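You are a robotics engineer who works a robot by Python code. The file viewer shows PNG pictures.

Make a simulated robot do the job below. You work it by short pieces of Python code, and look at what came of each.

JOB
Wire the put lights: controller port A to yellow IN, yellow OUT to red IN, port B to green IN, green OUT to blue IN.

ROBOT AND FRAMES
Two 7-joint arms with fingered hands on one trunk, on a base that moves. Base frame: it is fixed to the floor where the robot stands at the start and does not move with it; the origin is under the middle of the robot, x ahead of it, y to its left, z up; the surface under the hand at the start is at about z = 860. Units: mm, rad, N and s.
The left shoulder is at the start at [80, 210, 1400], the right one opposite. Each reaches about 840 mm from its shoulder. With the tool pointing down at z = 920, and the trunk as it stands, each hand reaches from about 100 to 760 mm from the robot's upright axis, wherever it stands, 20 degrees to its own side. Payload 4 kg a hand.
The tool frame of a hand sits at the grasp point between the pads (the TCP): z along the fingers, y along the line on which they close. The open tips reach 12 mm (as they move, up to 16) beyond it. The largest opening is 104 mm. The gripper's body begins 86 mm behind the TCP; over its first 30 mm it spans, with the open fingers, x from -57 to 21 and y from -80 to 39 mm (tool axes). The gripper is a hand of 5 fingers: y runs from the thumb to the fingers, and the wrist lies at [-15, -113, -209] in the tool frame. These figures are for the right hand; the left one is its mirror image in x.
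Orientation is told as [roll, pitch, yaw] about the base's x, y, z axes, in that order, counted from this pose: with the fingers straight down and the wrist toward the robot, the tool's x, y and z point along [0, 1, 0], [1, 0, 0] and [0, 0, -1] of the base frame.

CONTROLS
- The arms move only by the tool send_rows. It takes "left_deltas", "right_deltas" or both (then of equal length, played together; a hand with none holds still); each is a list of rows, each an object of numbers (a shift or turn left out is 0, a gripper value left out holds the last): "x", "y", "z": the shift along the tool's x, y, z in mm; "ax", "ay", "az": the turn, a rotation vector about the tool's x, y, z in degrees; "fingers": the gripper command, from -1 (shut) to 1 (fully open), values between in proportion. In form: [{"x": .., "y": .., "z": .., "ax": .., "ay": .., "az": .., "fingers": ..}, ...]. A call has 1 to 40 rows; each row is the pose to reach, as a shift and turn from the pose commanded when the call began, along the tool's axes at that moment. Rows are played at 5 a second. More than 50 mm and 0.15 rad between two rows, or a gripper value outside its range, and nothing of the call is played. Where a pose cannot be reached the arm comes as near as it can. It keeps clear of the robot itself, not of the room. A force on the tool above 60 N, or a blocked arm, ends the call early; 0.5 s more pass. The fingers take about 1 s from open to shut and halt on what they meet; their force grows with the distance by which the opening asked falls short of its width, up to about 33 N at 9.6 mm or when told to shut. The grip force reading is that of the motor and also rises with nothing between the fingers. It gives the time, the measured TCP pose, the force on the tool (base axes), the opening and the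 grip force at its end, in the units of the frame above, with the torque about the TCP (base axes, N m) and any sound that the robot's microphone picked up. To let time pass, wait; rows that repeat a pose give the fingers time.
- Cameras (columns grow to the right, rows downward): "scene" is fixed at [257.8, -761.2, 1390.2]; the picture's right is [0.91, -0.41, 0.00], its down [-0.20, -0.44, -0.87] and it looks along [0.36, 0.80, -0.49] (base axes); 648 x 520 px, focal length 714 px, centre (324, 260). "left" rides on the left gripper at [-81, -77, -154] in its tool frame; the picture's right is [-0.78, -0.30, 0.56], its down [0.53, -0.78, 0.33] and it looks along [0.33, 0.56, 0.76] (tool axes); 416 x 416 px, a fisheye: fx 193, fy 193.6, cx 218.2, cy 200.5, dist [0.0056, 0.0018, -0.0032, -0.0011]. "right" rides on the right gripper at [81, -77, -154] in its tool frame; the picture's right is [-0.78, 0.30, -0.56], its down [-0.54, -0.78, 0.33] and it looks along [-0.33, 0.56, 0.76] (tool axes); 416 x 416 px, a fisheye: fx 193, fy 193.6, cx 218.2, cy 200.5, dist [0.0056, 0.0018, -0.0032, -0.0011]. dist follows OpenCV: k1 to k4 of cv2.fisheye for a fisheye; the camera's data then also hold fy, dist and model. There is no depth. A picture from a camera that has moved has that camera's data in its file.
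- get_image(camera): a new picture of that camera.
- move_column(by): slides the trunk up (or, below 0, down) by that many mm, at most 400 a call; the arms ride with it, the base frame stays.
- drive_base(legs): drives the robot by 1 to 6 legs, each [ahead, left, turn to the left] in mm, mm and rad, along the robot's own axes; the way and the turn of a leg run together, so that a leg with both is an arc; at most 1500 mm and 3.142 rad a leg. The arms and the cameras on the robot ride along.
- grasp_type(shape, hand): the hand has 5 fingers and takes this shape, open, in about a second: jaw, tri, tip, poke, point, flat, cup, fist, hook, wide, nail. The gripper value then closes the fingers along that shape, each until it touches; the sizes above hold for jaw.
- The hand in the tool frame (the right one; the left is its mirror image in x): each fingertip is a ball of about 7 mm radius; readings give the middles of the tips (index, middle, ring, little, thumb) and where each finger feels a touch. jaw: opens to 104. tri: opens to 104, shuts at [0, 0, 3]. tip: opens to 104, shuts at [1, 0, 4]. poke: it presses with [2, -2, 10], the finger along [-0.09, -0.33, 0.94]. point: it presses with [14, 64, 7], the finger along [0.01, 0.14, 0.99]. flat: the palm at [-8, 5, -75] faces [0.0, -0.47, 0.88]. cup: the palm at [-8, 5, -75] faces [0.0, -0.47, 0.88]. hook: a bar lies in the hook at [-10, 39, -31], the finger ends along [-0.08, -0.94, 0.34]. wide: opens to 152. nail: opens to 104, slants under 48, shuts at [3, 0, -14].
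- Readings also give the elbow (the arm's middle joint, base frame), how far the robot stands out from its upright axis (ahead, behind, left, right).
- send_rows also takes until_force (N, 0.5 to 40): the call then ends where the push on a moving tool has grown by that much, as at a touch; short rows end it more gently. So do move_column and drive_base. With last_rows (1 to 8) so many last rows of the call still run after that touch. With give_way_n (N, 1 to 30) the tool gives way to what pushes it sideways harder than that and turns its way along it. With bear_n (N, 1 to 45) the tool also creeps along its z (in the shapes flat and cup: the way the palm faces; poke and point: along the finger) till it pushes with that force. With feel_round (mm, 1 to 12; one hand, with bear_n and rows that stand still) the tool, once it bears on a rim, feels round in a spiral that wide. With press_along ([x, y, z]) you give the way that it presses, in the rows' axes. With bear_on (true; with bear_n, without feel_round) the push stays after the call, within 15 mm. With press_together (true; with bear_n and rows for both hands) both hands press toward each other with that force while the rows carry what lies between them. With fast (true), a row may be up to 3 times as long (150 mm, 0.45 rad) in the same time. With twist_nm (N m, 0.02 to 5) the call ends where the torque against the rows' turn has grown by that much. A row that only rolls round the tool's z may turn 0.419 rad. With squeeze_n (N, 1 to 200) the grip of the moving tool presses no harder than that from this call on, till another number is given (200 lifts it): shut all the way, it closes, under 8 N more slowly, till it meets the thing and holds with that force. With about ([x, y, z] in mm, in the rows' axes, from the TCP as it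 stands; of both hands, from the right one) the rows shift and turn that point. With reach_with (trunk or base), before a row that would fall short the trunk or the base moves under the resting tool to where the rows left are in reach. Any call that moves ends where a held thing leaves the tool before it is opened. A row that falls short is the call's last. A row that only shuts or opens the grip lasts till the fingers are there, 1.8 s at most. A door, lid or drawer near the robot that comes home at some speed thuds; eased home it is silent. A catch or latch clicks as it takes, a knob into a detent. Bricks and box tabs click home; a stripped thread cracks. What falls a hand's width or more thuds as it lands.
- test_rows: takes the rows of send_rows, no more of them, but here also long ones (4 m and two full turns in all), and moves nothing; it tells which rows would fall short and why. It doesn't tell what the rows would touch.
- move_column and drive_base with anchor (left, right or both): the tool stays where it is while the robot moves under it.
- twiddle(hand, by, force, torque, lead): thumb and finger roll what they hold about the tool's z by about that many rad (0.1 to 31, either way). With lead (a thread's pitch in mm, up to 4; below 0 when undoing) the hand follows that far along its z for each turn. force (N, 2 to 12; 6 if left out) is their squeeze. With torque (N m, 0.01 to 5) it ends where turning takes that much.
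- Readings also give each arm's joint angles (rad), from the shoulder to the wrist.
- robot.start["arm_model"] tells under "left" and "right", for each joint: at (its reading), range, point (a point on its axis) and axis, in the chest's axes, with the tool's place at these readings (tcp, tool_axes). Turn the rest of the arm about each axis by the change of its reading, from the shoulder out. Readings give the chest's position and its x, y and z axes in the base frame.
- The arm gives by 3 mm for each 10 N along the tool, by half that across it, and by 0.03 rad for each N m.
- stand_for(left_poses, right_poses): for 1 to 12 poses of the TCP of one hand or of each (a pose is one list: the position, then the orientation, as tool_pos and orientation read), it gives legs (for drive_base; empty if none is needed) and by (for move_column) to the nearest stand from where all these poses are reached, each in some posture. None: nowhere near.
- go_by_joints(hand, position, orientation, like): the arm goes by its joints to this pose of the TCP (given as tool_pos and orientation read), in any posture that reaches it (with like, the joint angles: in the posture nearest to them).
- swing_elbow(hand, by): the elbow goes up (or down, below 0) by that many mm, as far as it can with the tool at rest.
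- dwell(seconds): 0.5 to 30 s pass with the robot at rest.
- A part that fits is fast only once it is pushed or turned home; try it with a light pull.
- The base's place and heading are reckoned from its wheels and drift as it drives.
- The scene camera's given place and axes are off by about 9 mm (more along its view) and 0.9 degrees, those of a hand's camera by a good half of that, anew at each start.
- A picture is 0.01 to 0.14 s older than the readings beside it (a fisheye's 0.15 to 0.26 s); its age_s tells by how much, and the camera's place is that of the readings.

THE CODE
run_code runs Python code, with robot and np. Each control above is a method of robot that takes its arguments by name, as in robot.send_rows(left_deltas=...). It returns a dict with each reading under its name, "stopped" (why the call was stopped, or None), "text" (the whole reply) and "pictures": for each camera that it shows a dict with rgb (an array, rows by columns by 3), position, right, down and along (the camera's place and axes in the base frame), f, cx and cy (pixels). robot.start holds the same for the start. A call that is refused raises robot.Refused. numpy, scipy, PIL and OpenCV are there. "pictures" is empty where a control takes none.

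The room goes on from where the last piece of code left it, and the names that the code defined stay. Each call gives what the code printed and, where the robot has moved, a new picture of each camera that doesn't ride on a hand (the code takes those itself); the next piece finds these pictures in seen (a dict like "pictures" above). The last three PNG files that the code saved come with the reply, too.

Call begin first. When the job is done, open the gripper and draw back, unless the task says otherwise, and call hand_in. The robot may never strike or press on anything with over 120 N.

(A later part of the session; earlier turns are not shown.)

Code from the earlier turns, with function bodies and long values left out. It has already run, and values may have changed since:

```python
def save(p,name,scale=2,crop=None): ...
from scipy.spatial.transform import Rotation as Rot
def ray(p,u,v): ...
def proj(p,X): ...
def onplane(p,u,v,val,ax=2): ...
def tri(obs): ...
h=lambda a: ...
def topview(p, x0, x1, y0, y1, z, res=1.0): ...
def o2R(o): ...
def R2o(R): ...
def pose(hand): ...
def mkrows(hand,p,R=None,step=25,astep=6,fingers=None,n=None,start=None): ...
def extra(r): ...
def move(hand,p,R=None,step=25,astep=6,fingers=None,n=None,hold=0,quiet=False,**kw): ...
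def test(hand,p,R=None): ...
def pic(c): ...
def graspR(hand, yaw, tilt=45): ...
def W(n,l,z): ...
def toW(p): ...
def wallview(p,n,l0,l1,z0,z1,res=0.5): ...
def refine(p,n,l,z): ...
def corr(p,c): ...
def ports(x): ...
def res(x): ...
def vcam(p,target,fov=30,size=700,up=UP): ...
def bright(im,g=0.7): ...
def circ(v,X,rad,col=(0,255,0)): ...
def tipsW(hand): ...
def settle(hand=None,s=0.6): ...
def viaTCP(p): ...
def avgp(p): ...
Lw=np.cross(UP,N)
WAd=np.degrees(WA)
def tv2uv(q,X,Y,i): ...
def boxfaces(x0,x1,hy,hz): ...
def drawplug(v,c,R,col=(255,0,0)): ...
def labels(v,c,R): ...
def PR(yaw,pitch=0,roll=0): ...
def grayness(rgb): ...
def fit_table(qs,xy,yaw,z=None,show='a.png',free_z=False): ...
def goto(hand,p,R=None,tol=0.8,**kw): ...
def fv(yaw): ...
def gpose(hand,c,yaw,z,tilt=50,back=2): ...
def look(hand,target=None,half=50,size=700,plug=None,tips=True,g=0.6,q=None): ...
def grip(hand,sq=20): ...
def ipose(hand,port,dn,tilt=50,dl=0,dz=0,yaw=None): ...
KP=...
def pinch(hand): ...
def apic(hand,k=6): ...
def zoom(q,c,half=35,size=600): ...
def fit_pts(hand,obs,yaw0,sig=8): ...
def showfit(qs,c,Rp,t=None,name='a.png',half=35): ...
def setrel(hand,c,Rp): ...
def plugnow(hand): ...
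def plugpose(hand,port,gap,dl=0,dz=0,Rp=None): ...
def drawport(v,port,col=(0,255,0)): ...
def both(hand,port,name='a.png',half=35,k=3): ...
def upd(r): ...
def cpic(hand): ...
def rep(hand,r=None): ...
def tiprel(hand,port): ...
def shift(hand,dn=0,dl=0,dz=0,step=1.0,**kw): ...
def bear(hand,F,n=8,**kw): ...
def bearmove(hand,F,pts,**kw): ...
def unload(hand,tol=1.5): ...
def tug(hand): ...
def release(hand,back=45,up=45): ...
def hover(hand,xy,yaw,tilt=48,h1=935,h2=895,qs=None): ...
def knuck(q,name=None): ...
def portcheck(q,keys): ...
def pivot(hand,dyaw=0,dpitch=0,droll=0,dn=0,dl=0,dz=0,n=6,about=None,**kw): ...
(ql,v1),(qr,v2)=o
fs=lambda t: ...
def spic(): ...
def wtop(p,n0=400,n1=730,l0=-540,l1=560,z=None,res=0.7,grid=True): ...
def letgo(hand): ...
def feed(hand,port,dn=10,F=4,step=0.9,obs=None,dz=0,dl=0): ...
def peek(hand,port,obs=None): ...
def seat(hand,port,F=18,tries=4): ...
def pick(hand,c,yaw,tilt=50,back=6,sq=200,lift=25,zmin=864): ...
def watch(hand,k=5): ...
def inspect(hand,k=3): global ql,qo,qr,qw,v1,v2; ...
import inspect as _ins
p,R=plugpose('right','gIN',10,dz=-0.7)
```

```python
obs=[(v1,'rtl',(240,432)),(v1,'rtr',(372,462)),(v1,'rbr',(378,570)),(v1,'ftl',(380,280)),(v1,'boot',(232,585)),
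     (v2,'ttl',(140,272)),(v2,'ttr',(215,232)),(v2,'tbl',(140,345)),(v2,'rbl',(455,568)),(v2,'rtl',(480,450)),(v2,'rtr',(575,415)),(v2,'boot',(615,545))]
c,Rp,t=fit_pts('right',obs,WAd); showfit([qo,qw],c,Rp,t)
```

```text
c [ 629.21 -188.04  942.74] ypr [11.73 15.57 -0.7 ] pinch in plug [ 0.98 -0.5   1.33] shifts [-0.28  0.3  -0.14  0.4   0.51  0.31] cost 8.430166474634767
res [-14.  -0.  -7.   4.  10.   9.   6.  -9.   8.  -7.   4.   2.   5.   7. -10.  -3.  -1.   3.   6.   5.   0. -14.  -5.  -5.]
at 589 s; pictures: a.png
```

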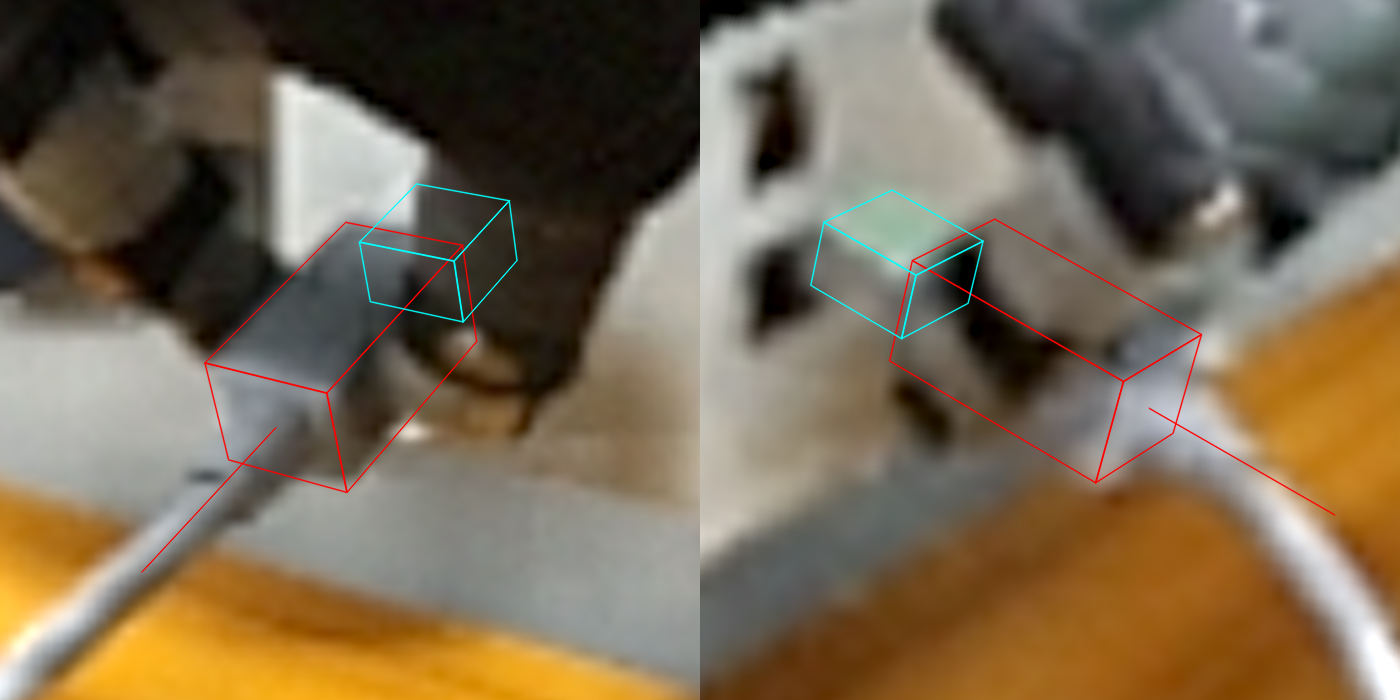

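```python
setrel('right',c,Rp); print(tiprel('right','gIN'))
tr=tiprel('right','gIN')
shift('right',dn=-5-tr[0],dl=0.5-tr[1],dz=-1.0-tr[2],step=1.5,hold=2)
o=both('right','gIN')
```

```text
[-8.28 -0.81  6.01]
right W [ 630.54 -187.91  937.8 ] ori [-34.6  -6.7 105.1] F(n,l,z) [ 0.3 -0.1  0.6] gap 5.0 gf 10.0
  > right_touch: [[0.4, 11.2, 4.8], -, -, -, [-2.3, -4.8, 2.6]]
tip rel port (n,l,z) [-4.91  2.27 -2.96]
at 592 s; pictures: scene, a.png
```

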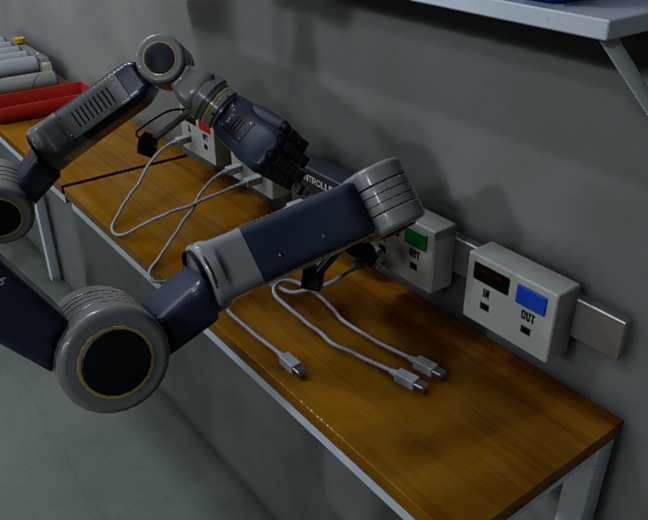

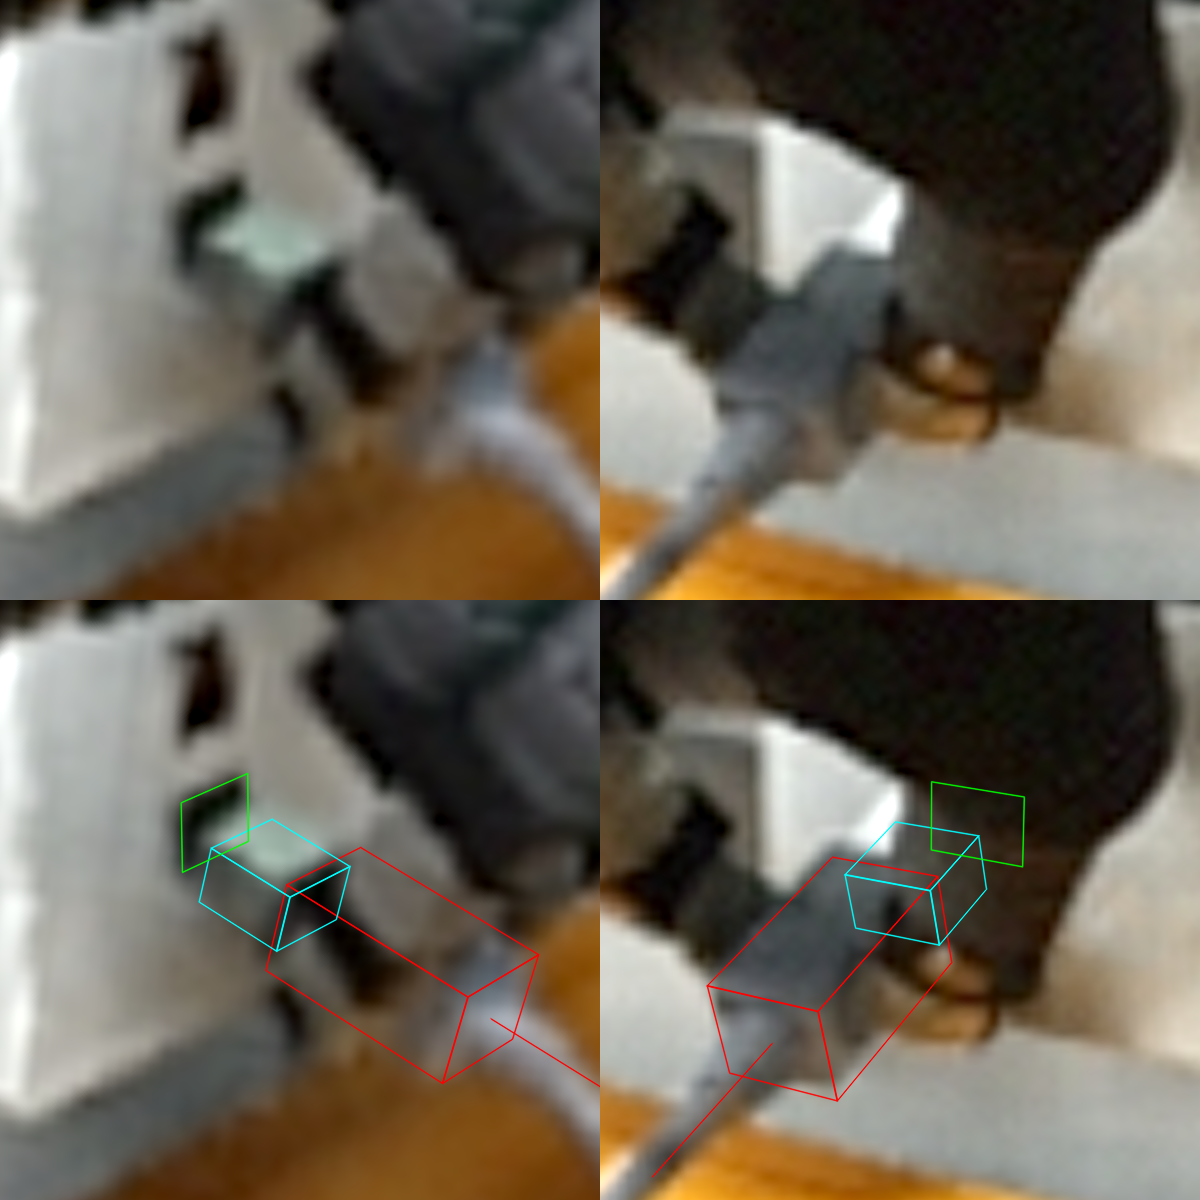

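```python
settle(s=0.5); inspect('right')
```

```text
right W [ 631.16 -187.81  938.42] ori [-34.7  -6.8 105.1] F(n,l,z) [ 0.5  0.6 -0.4] gap 5.1 gf 10.1
[0.0, 14.6, 4.8] [-1.1, -9.4, 3.4]
at 593 s; pictures: scene, a.png
```

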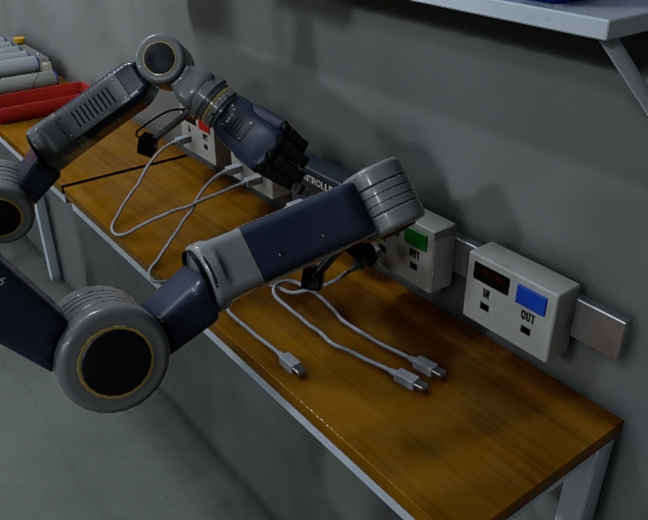

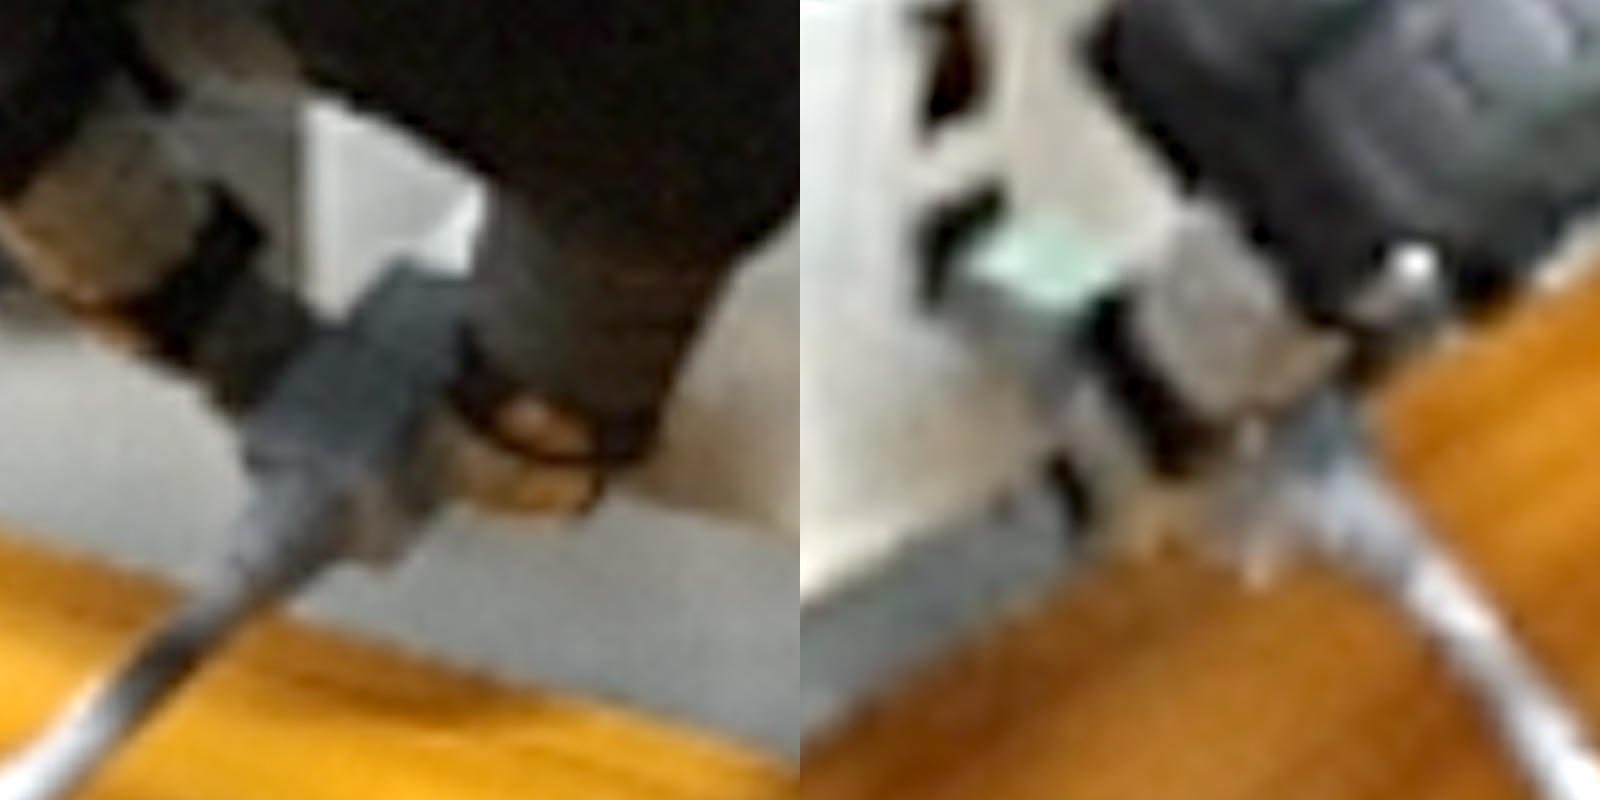

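```python
obs=[(v1,'rtl',(245,448)),(v1,'rtr',(368,478)),(v1,'rbr',(385,572)),(v1,'ftl',(395,268)),(v1,'boot',(238,602)),
     (v2,'ttl',(152,258)),(v2,'ttr',(222,215)),(v2,'tbl',(140,325)),(v2,'rbl',(455,585)),(v2,'rtl',(485,470)),(v2,'rtr',(570,435)),(v2,'boot',(615,590))]
c,Rp,t=fit_pts('right',obs,WAd); showfit([qo,qw],c,Rp,t); setrel('right',c,Rp); print(tiprel('right','gIN'))
```

```text
c [ 633.35 -184.39  933.94] ypr [11.14 19.95  0.57] pinch in plug [ 1.03 -0.31  1.49] shifts [-0.12  0.13 -0.09 -0.11  0.7  -0.01] cost 11.913570770549228
res [-15.  -4.   1.   4.  10.  15.  -6.  -3.   9.  -8.   5.   1.  13.  10.  -3.  -1. -11.   1.   1.   8.   8. -11. -13. -21.]
[-4.74  2.6  -0.98]
at 593 s; pictures: a.png
```

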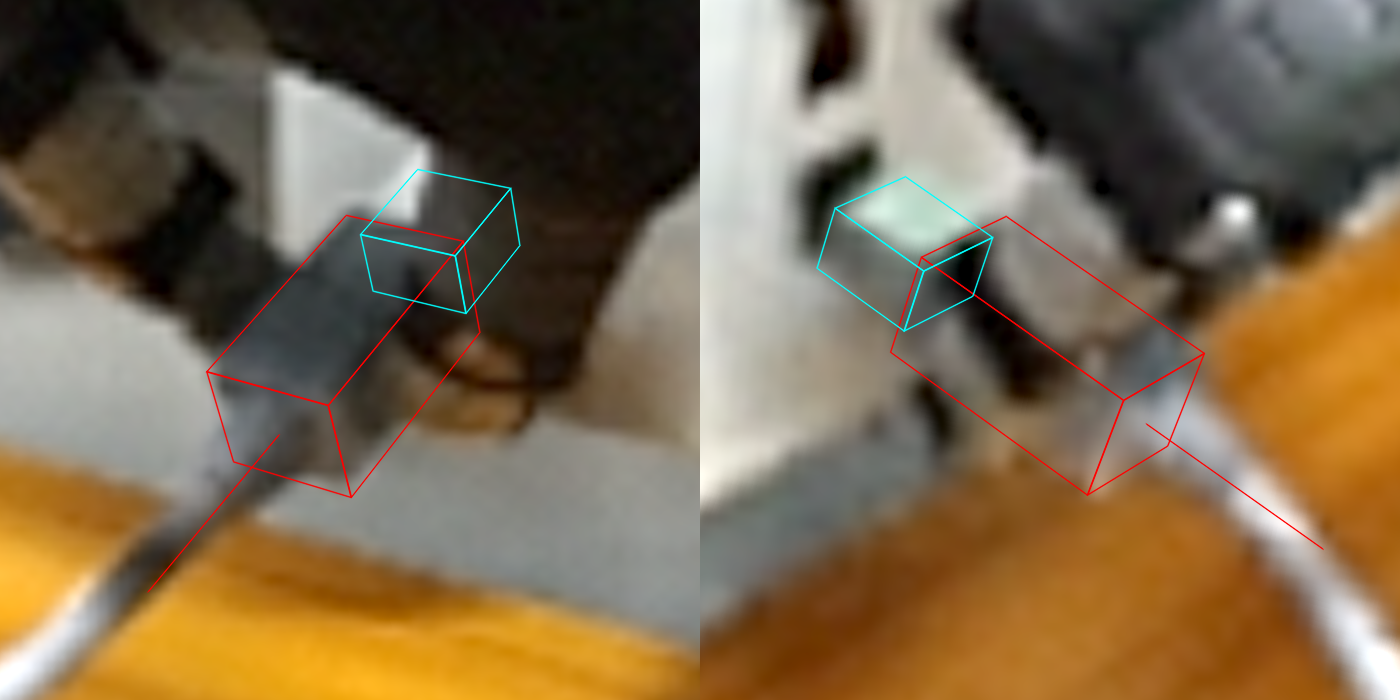

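```python
shift('right',dl=-2.1,dn=0.8,step=0.7,hold=2); print(tiprel('right','gIN'))
feed('right','gIN',dn=6,F=2.0,step=0.6)
```

```text
right W [ 629.74 -189.68  938.6 ] ori [-34.7  -6.7 105.1] F(n,l,z) [ 0.6  0.3 -0.3] gap 5.1 gf 9.4
  > right_touch: [[0.6, 11.0, 5.0], -, -, -, [-0.8, -4.4, 3.3]]
[-6.16  0.75 -0.79]
[-6.16  0.75 -0.79] [0.0, 14.6, 4.8] [-1.1, -9.4, 3.4]
right W [ 636.01 -191.44  938.8 ] ori [-34.6  -6.7 105.1] F(n,l,z) [-0.2  1.1  0.3] gap 5.1 gf 9.7
  > right_touch: [[-0.5, 10.3, 4.6], -, -, -, [-0.7, -4.7, 3.3]]
[ 0.12 -1.01 -0.64] [0.0, 14.6, 4.8] [-1.1, -9.4, 3.4]
at 598 s; pictures: scene, a.png
```

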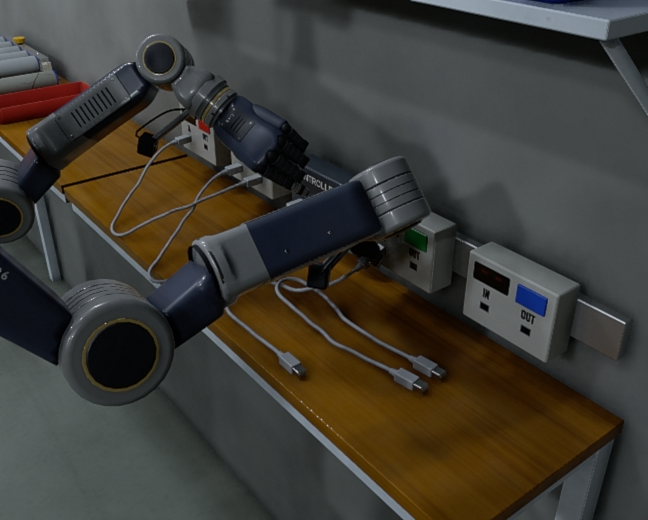

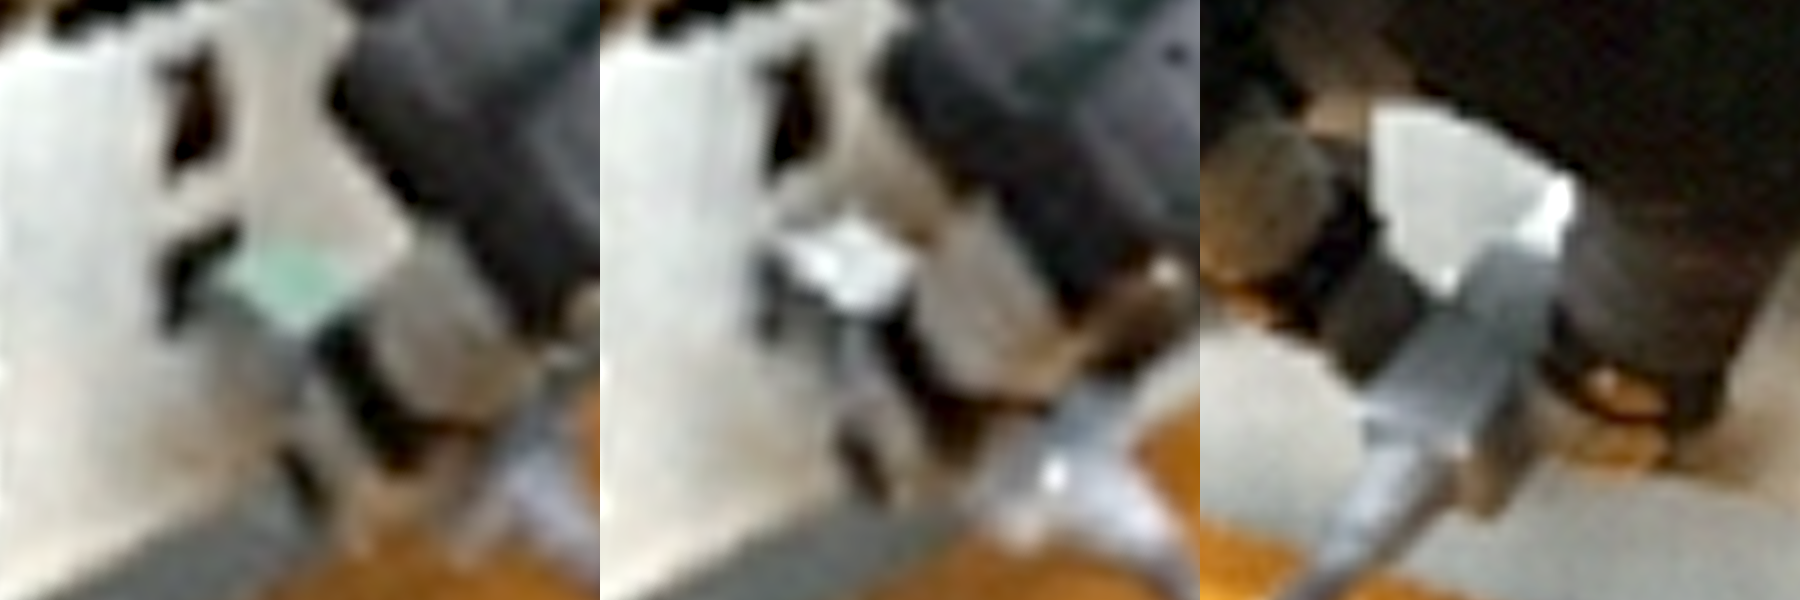

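```python
shift('right',dl=1.3,dz=-0.6,step=0.5,hold=2); print(tiprel('right','gIN'))
feed('right','gIN',dn=4,F=2.0,step=0.5)
```

```text
right W [ 638.23 -190.18  937.  ] ori [-34.6  -6.7 105.1] F(n,l,z) [-0.9  0.8 -0.2] gap 5.1 gf 9.9
  > right_touch: [[-0.1, 10.7, 6.0], -, -, -, [0.6, -4.1, 2.9]]
[ 2.34  0.25 -2.44]
[ 2.34  0.25 -2.44] [0.0, 14.6, 4.8] [0.0, -9.0, 3.4]
right W [ 637.63 -191.08  937.2 ] ori [-34.7  -6.7 105. ] F(n,l,z) [-0.9 -0.6 -1.5] gap 5.6 gf 13.5
  > right_touch: [[0.6, 10.6, 5.2], -, -, -, [-1.5, -5.2, 4.4]]
  > stopped in row 4 (right hand): the force on the tool changed by as much as was asked; the commanded pose now lies on the row's line, as far along as the tool got
[ 1.73 -0.68 -2.19] [1.2, 13.0, 4.7] [-1.4, -9.8, 3.4]
at 603 s; pictures: scene, a.png
```

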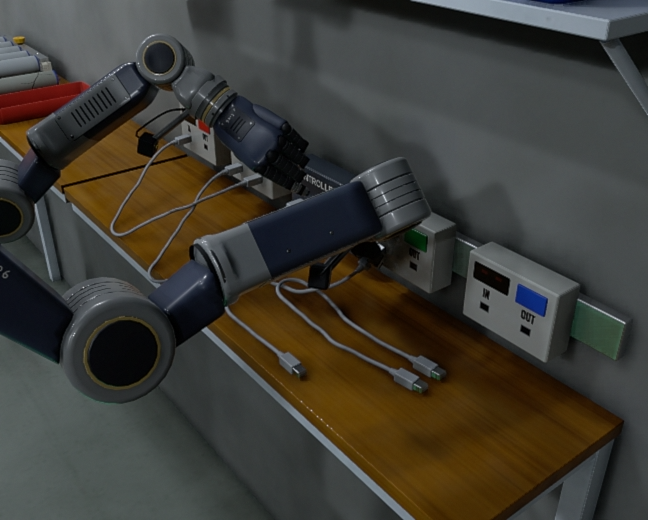

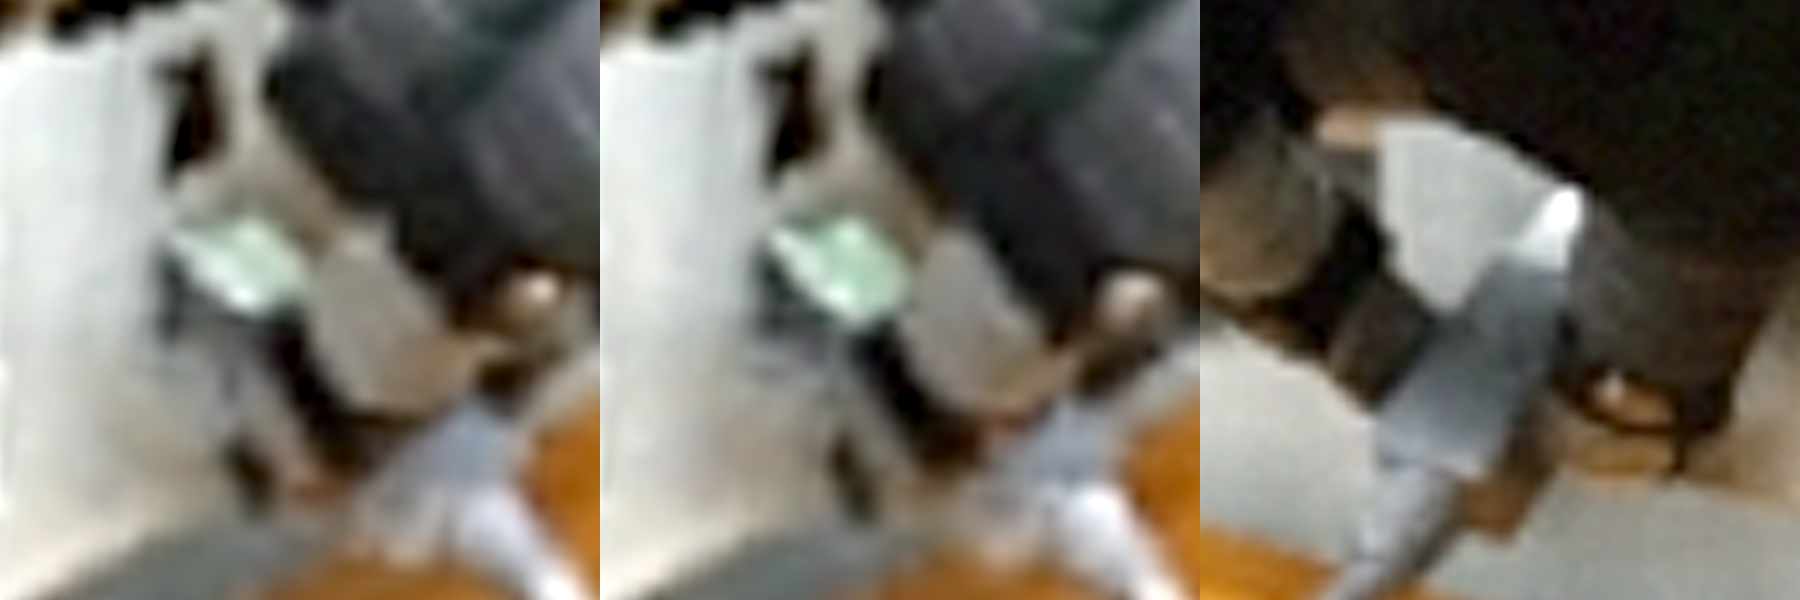

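```python
r=bearmove('right',2,[(0.15*i,0.9*i) for i in range(1,9)]+[(1.2,7.2)]*2)
inspect('right')
```

```text
right W [ 638.34 -188.26  944.1 ] ori [-34.6  -6.7 105.1] F(n,l,z) [-2.5 -1.6 -2.3] gap 5.1 gf 22.2
  > right_touch: [[2.0, 10.6, 3.8], -, -, -, [0.6, -5.4, 4.3]]
right W [ 638.77 -188.58  945.04] ori [-34.6  -6.7 105.1] F(n,l,z) [-2.5 -1.6 -2.3] gap 5.1 gf 22.2
[2.1, 13.8, 5.0] [0.3, -9.0, 2.4]
at 607 s; pictures: scene, a.png
```

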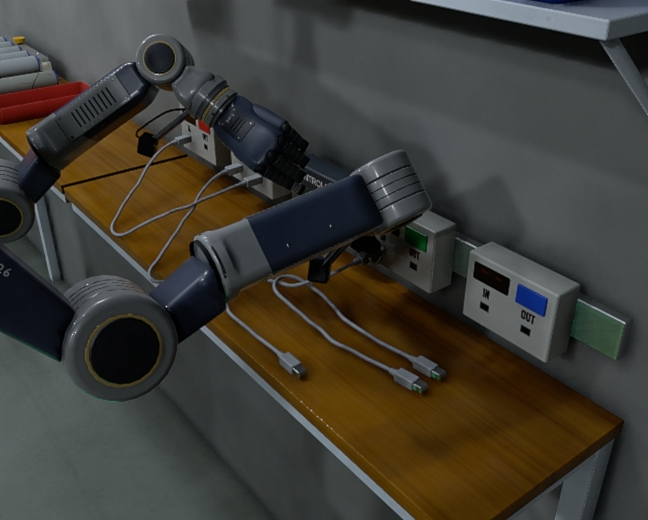

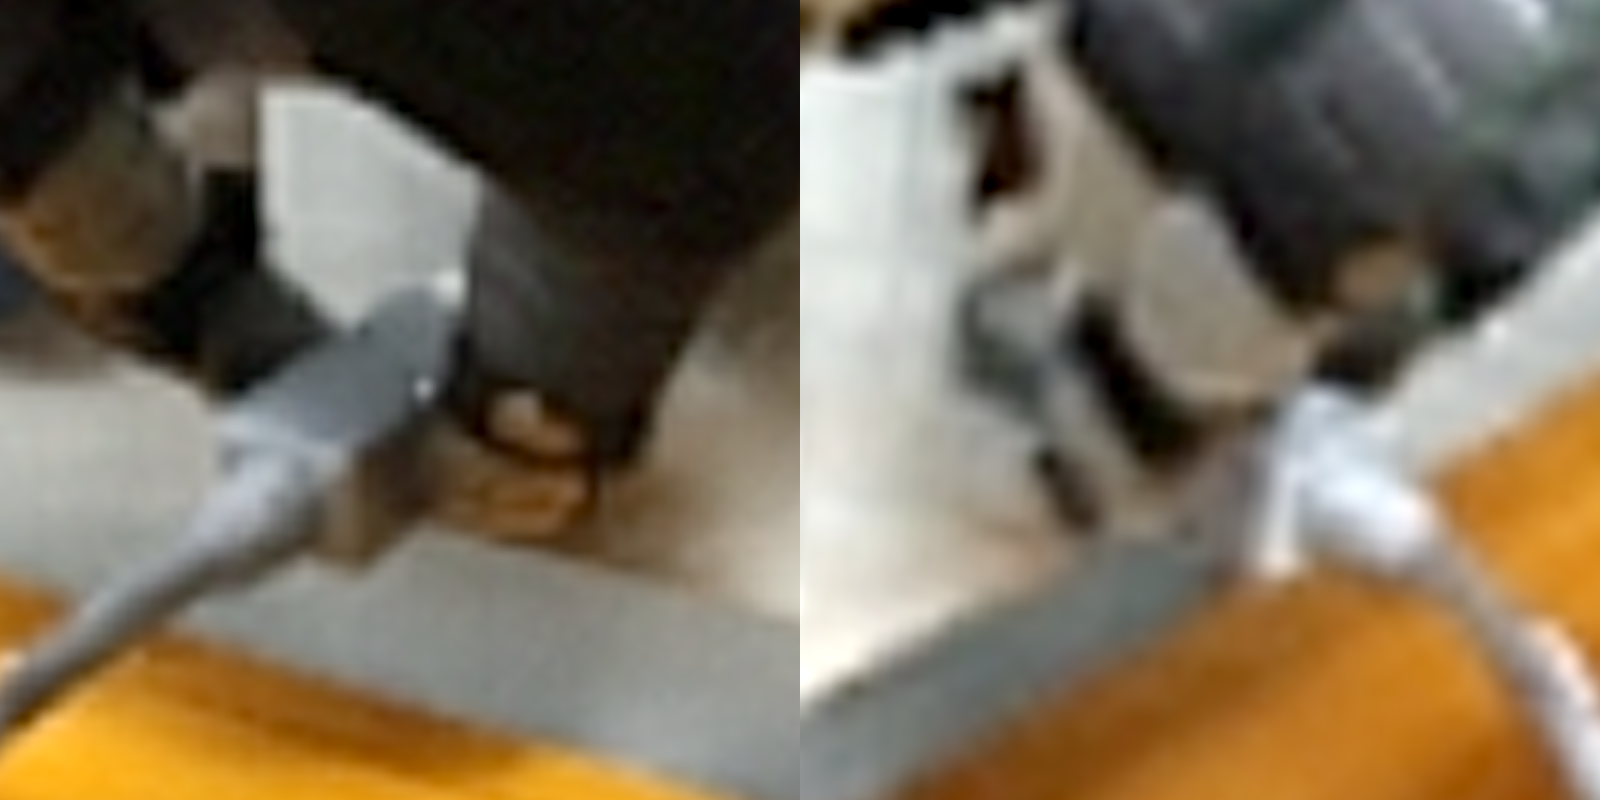

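```python
r=bearmove('right',3,[(-0.25*i,0.5*i) for i in range(1,5)]+[(-1.0,2.0)]*2)
r=bearmove('right',7,[(0,0)]*6)
inspect('right'); print(toW(pinch('right')))
```

```text
right W [ 639.69 -188.66  946.9 ] ori [-34.6  -6.7 105.1] F(n,l,z) [-2.8 -1.1 -3.4] gap 5.3 gf 21.8
  > right_touch: [[2.4, 11.2, 4.1], -, -, -, [0.2, -4.3, 3.9]]
right W [ 641.56 -190.39  946.  ] ori [-34.6  -7.3 105.1] F(n,l,z) [-1.9 -0.7 -2.9] gap 5.6 gf 21.6
  > right_touch: [[2.2, 11.2, 3.7], -, -, -, [1.0, -4.0, 3.3]]
right W [ 642.27 -190.44  946.27] ori [-34.6  -7.2 105. ] F(n,l,z) [-1.9 -0.7 -2.9] gap 5.6 gf 21.6
[2.1, 13.8, 5.0] [0.3, -9.0, 2.4]
[ 643.24 -187.54  942.87]
at 610 s; pictures: scene, a.png
```

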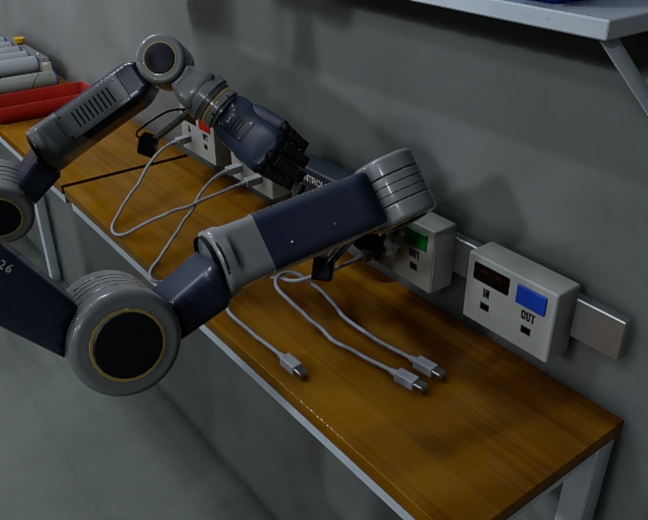

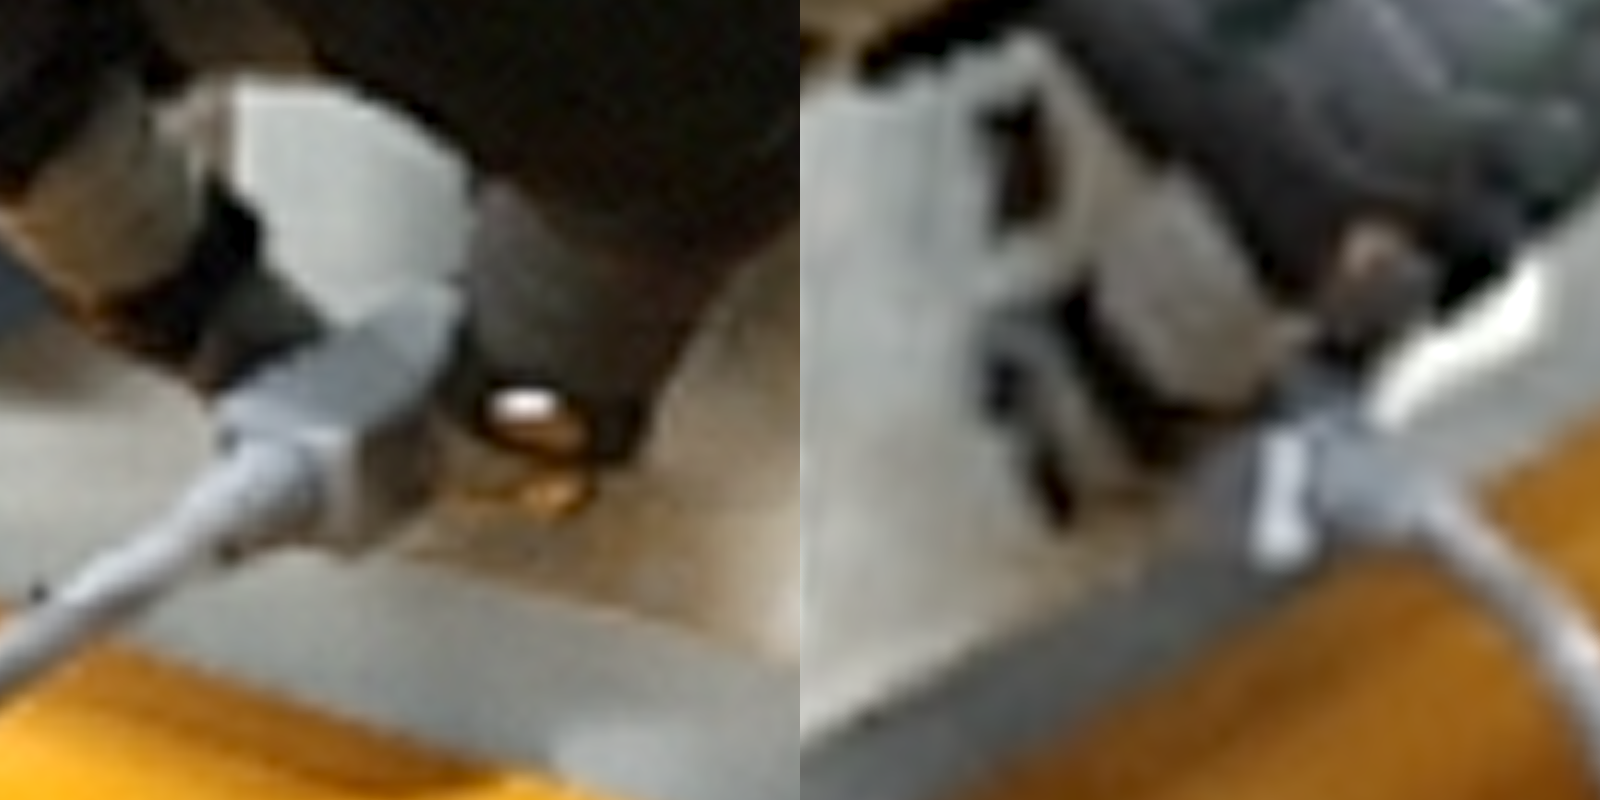

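```python
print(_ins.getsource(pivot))
p0,R0=pose('right'); pc=pinch('right')
Rn=Rot.from_rotvec(-Lw*np.radians(6)).as_matrix()@R0
print(toW(R0[:,2]),toW(Rn[:,2]))
pn=pc+Rn@(R0.T@(p0-pc))+W(0,0,-0.5)
move('right',pn,Rn,step=2,astep=1,hold=2)
print(toW(pinch('right'))); inspect('right')
```

```text
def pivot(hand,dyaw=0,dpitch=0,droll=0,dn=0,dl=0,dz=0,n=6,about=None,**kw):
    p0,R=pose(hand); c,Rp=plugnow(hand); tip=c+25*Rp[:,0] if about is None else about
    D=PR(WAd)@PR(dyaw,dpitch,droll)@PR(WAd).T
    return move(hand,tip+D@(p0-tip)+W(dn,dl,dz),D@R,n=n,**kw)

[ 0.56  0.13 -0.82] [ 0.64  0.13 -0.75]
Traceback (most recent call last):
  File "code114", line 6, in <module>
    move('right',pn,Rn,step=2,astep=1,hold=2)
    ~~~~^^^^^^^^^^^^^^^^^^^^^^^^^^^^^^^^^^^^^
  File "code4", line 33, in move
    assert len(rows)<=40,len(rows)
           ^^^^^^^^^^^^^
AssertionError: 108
at 610 s; pictures: none, as the robot has not moved
```

```python
print(toW(p0),toW(pn),toW(pc)); print(np.degrees(Rot.from_matrix(R0.T@Rn).magnitude())); print(Rn, R0)
```

```text
[ 642.27 -190.44  946.27] [ 641.8  -190.44  945.81] [ 641.65 -189.57  941.83]
6.0000000000000036
[[-0.75 -0.27  0.6 ]
 [-0.13  0.96  0.26]
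 [-0.65  0.12 -0.75]] [[-0.81 -0.26  0.52]
 [-0.14  0.96  0.25]
 [-0.56  0.13 -0.82]]
at 610 s; pictures: none, as the robot has not moved
```

```python
Rh=R0.copy()
R0=np.array([[0,1,0],[1,0,0],[0,0,-1]],float).T
print(np.abs(pose('right')[1]-Rh).max(), toW(pinch('right')))
import dis,types
used=set()
def gl(code):
    for ins in dis.get_instructions(code):
        if ins.opname=='LOAD_GLOBAL': used.add(ins.argval)
    for k in code.co_consts:
        if isinstance(k,types.CodeType): gl(k)
G=dict(globals())
for k,v in G.items():
    if isinstance(v,types.FunctionType) and v.__globals__ is globals(): gl(v.__code__)
print(sorted(u for u in used if u in G and not callable(G[u]) and not isinstance(G[u],types.ModuleType)))
```

```text
0.0 [ 643.24 -187.54  942.87]
['BODY', 'BOOT', 'CAL', 'CS', 'KP', 'Lw', 'MNT', 'N', 'OBS', 'PIN', 'PORT', 'R', 'R0', 'RAW', 'REL', 'S', 'ST', 'Sp', 'TIP', 'UP', 'WAd', 'ZT', 'names', 'p0', 'qo', 'qw', 'robot', 'used', 'v1', 'v2']
at 610 s; pictures: none, as the robot has not moved
```

```python
def retilt(hand,deg,dz=0):
    pa,Ra=pose(hand); pc=pinch(hand)
    Rb=Rot.from_rotvec(-Lw*np.radians(deg)).as_matrix()@Ra
    move(hand,pc+Rb@(Ra.T@(pa-pc))+W(0,0,dz),Rb,step=2,astep=1,hold=2); print('pinch',toW(pinch(hand)))
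retilt('right',6,-0.5); inspect('right')
```

```text
right W [ 641.25 -190.43  945.8 ] ori [-40.6  -6.8 105.7] F(n,l,z) [-3.3 -0.8 -3.5] gap 5.6 gf 22.0
  > right_touch: [[2.3, 11.2, 3.7], -, -, -, [0.8, -3.8, 2.4]]
pinch [ 642.57 -187.53  942.52]
right W [ 642.05 -190.72  946.38] ori [-40.5  -6.8 105.7] F(n,l,z) [-3.3 -0.8 -3.5] gap 5.6 gf 22.0
[2.1, 13.8, 5.0] [0.3, -9.0, 2.4]
at 612 s; pictures: scene, a.png
```

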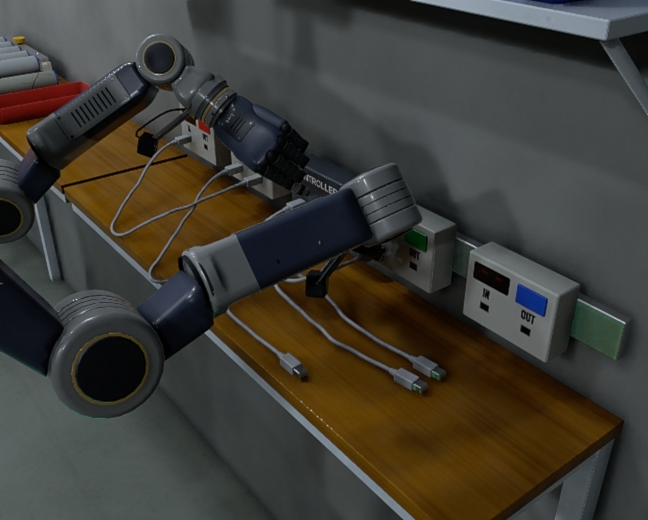

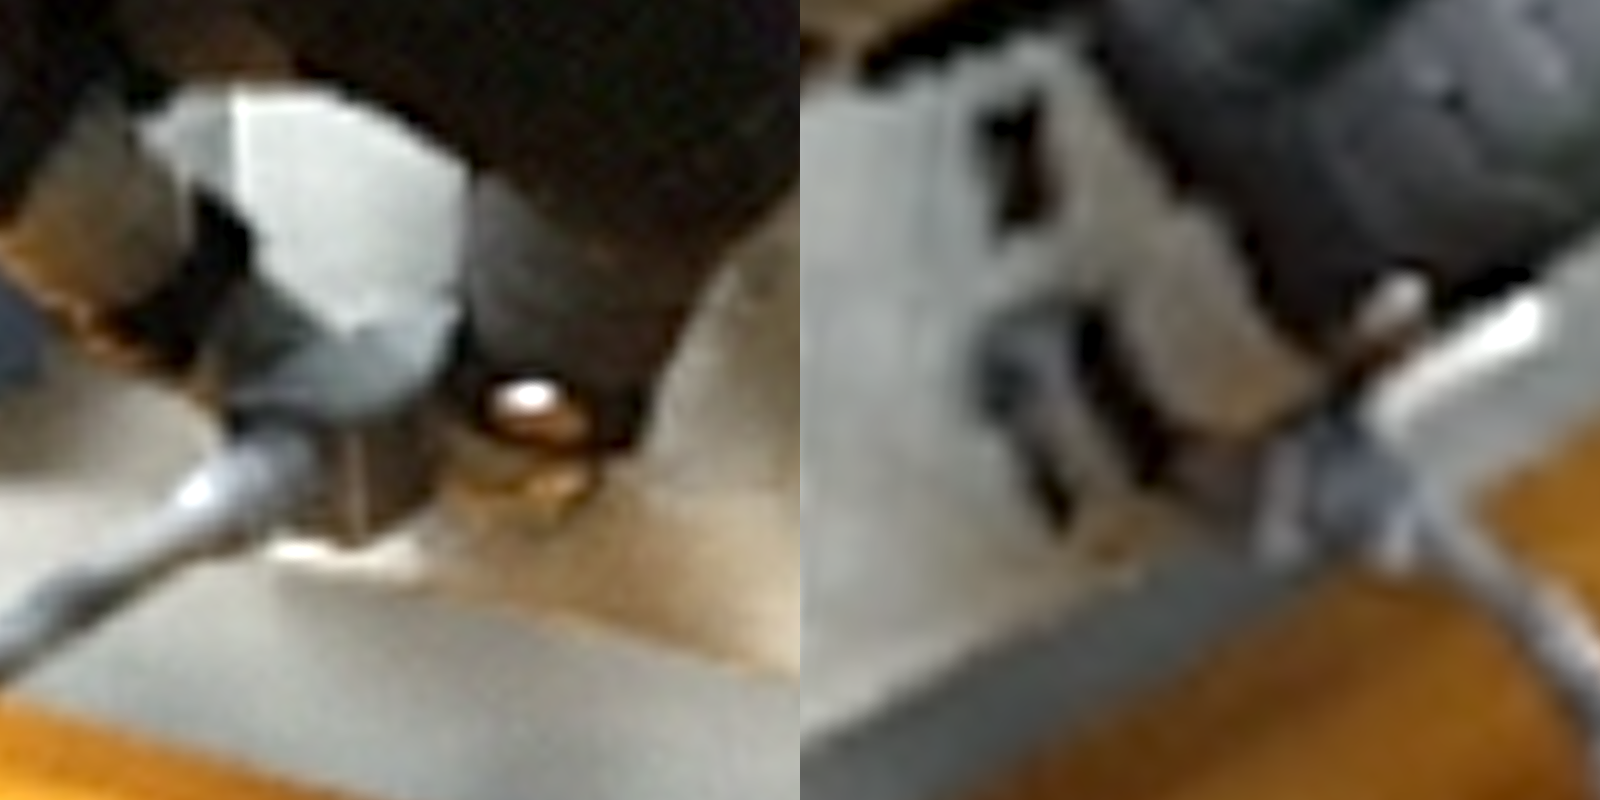

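```python
shift('right',dz=-1.0,dl=-0.3,step=0.5,hold=2)
r=upd(robot.send_rows(right_deltas=[{'fingers':-1}]*3,squeeze_n=200)); rep('right')
setrel('right',pinch('right')+W(-1,0,-0.5),PR(WAd)); print(tiprel('right','gIN'))
ok=seat('right','gIN',F=23,tries=2); print(ok)
peek('right','gIN')
```

```text
right W [ 641.25 -190.43  945.5 ] ori [-40.7  -6.8 105.7] F(n,l,z) [-2.7 -1.  -0.9] gap 5.6 gf 21.2
  > right_touch: [[2.0, 11.1, 4.4], -, -, -, [0.6, -3.5, 3.0]]
right W [ 642.17 -191.34  945.  ] ori [-40.7  -6.7 105.5] F(n,l,z) [-3.2 -1.8 -2.2] gap 5.2 gf 33.1
[ 6.33 -0.56 -2.14]
right W [ 647.1 -192.2  947.2] ori [-40.3  -6.7 106.2] F(n,l,z) [-20.3  -4.8   2. ] gap 6.9 gf 33.2
  > right_touch: [[0.8, 13.7, 4.0], -, -, -, [4.7, -1.3, 3.1]]
[11.19 -1.12 -0.12] [0.5, 16.9, 4.7] [3.4, -5.0, 2.2]
right W [ 647.85 -193.49  946.8 ] ori [-40.2  -6.7 106.5] F(n,l,z) [-21.8  -4.6   1.7] gap 7.2 gf 33.3
  > right_touch: [[0.9, 15.4, 5.1], -, -, -, [4.8, 0.3, 1.8]]
[11.92 -2.28 -0.54] [0.8, 17.2, 4.6] [5.2, -4.5, 1.5]
False
[12.62 -2.31 -0.2 ] [0.8, 17.2, 4.6] [5.2, -4.5, 1.5]
at 618 s; pictures: scene, a.png
```

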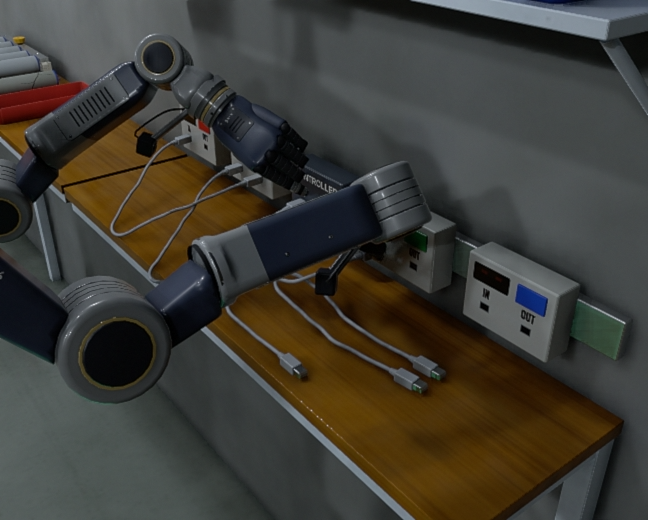

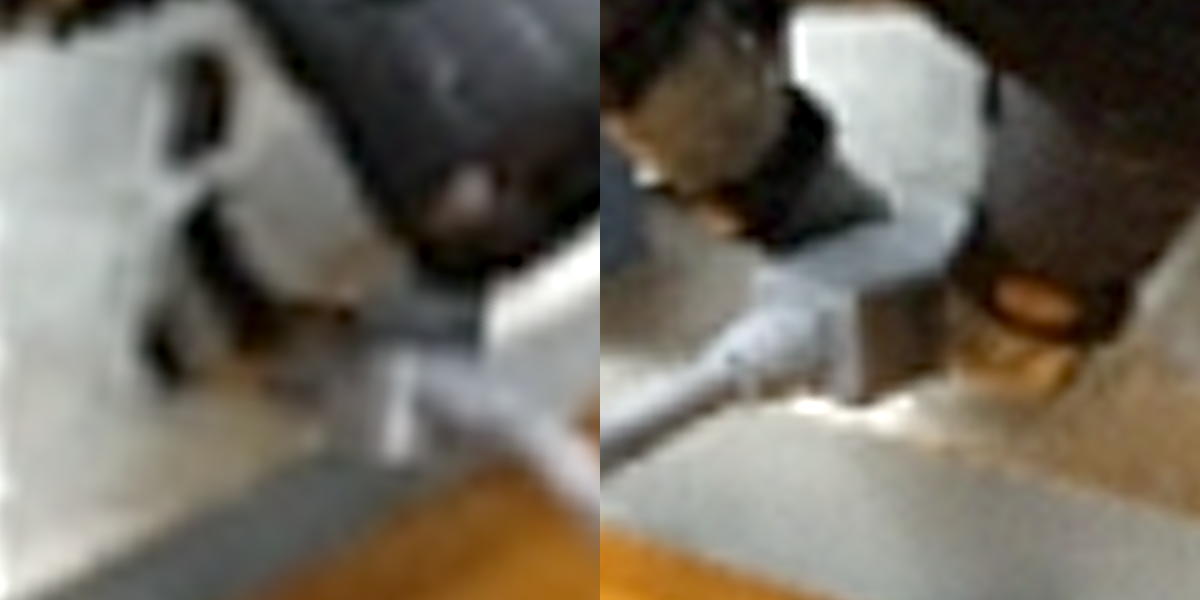

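```python
unload('right'); inspect('right'); print(toW(pinch('right')))
```

```text
unloaded [-1.73 -0.7   0.97]
right W [ 645.88 -194.56  945.88] ori [-40.7  -6.7 105.9] F(n,l,z) [ 0.1  0.6 -0.1] gap 7.4 gf 32.8
[0.0, 19.6, 4.8] [3.0, -3.9, 0.7]
[ 646.01 -186.38  943.75]
at 622 s; pictures: scene, a.png
```

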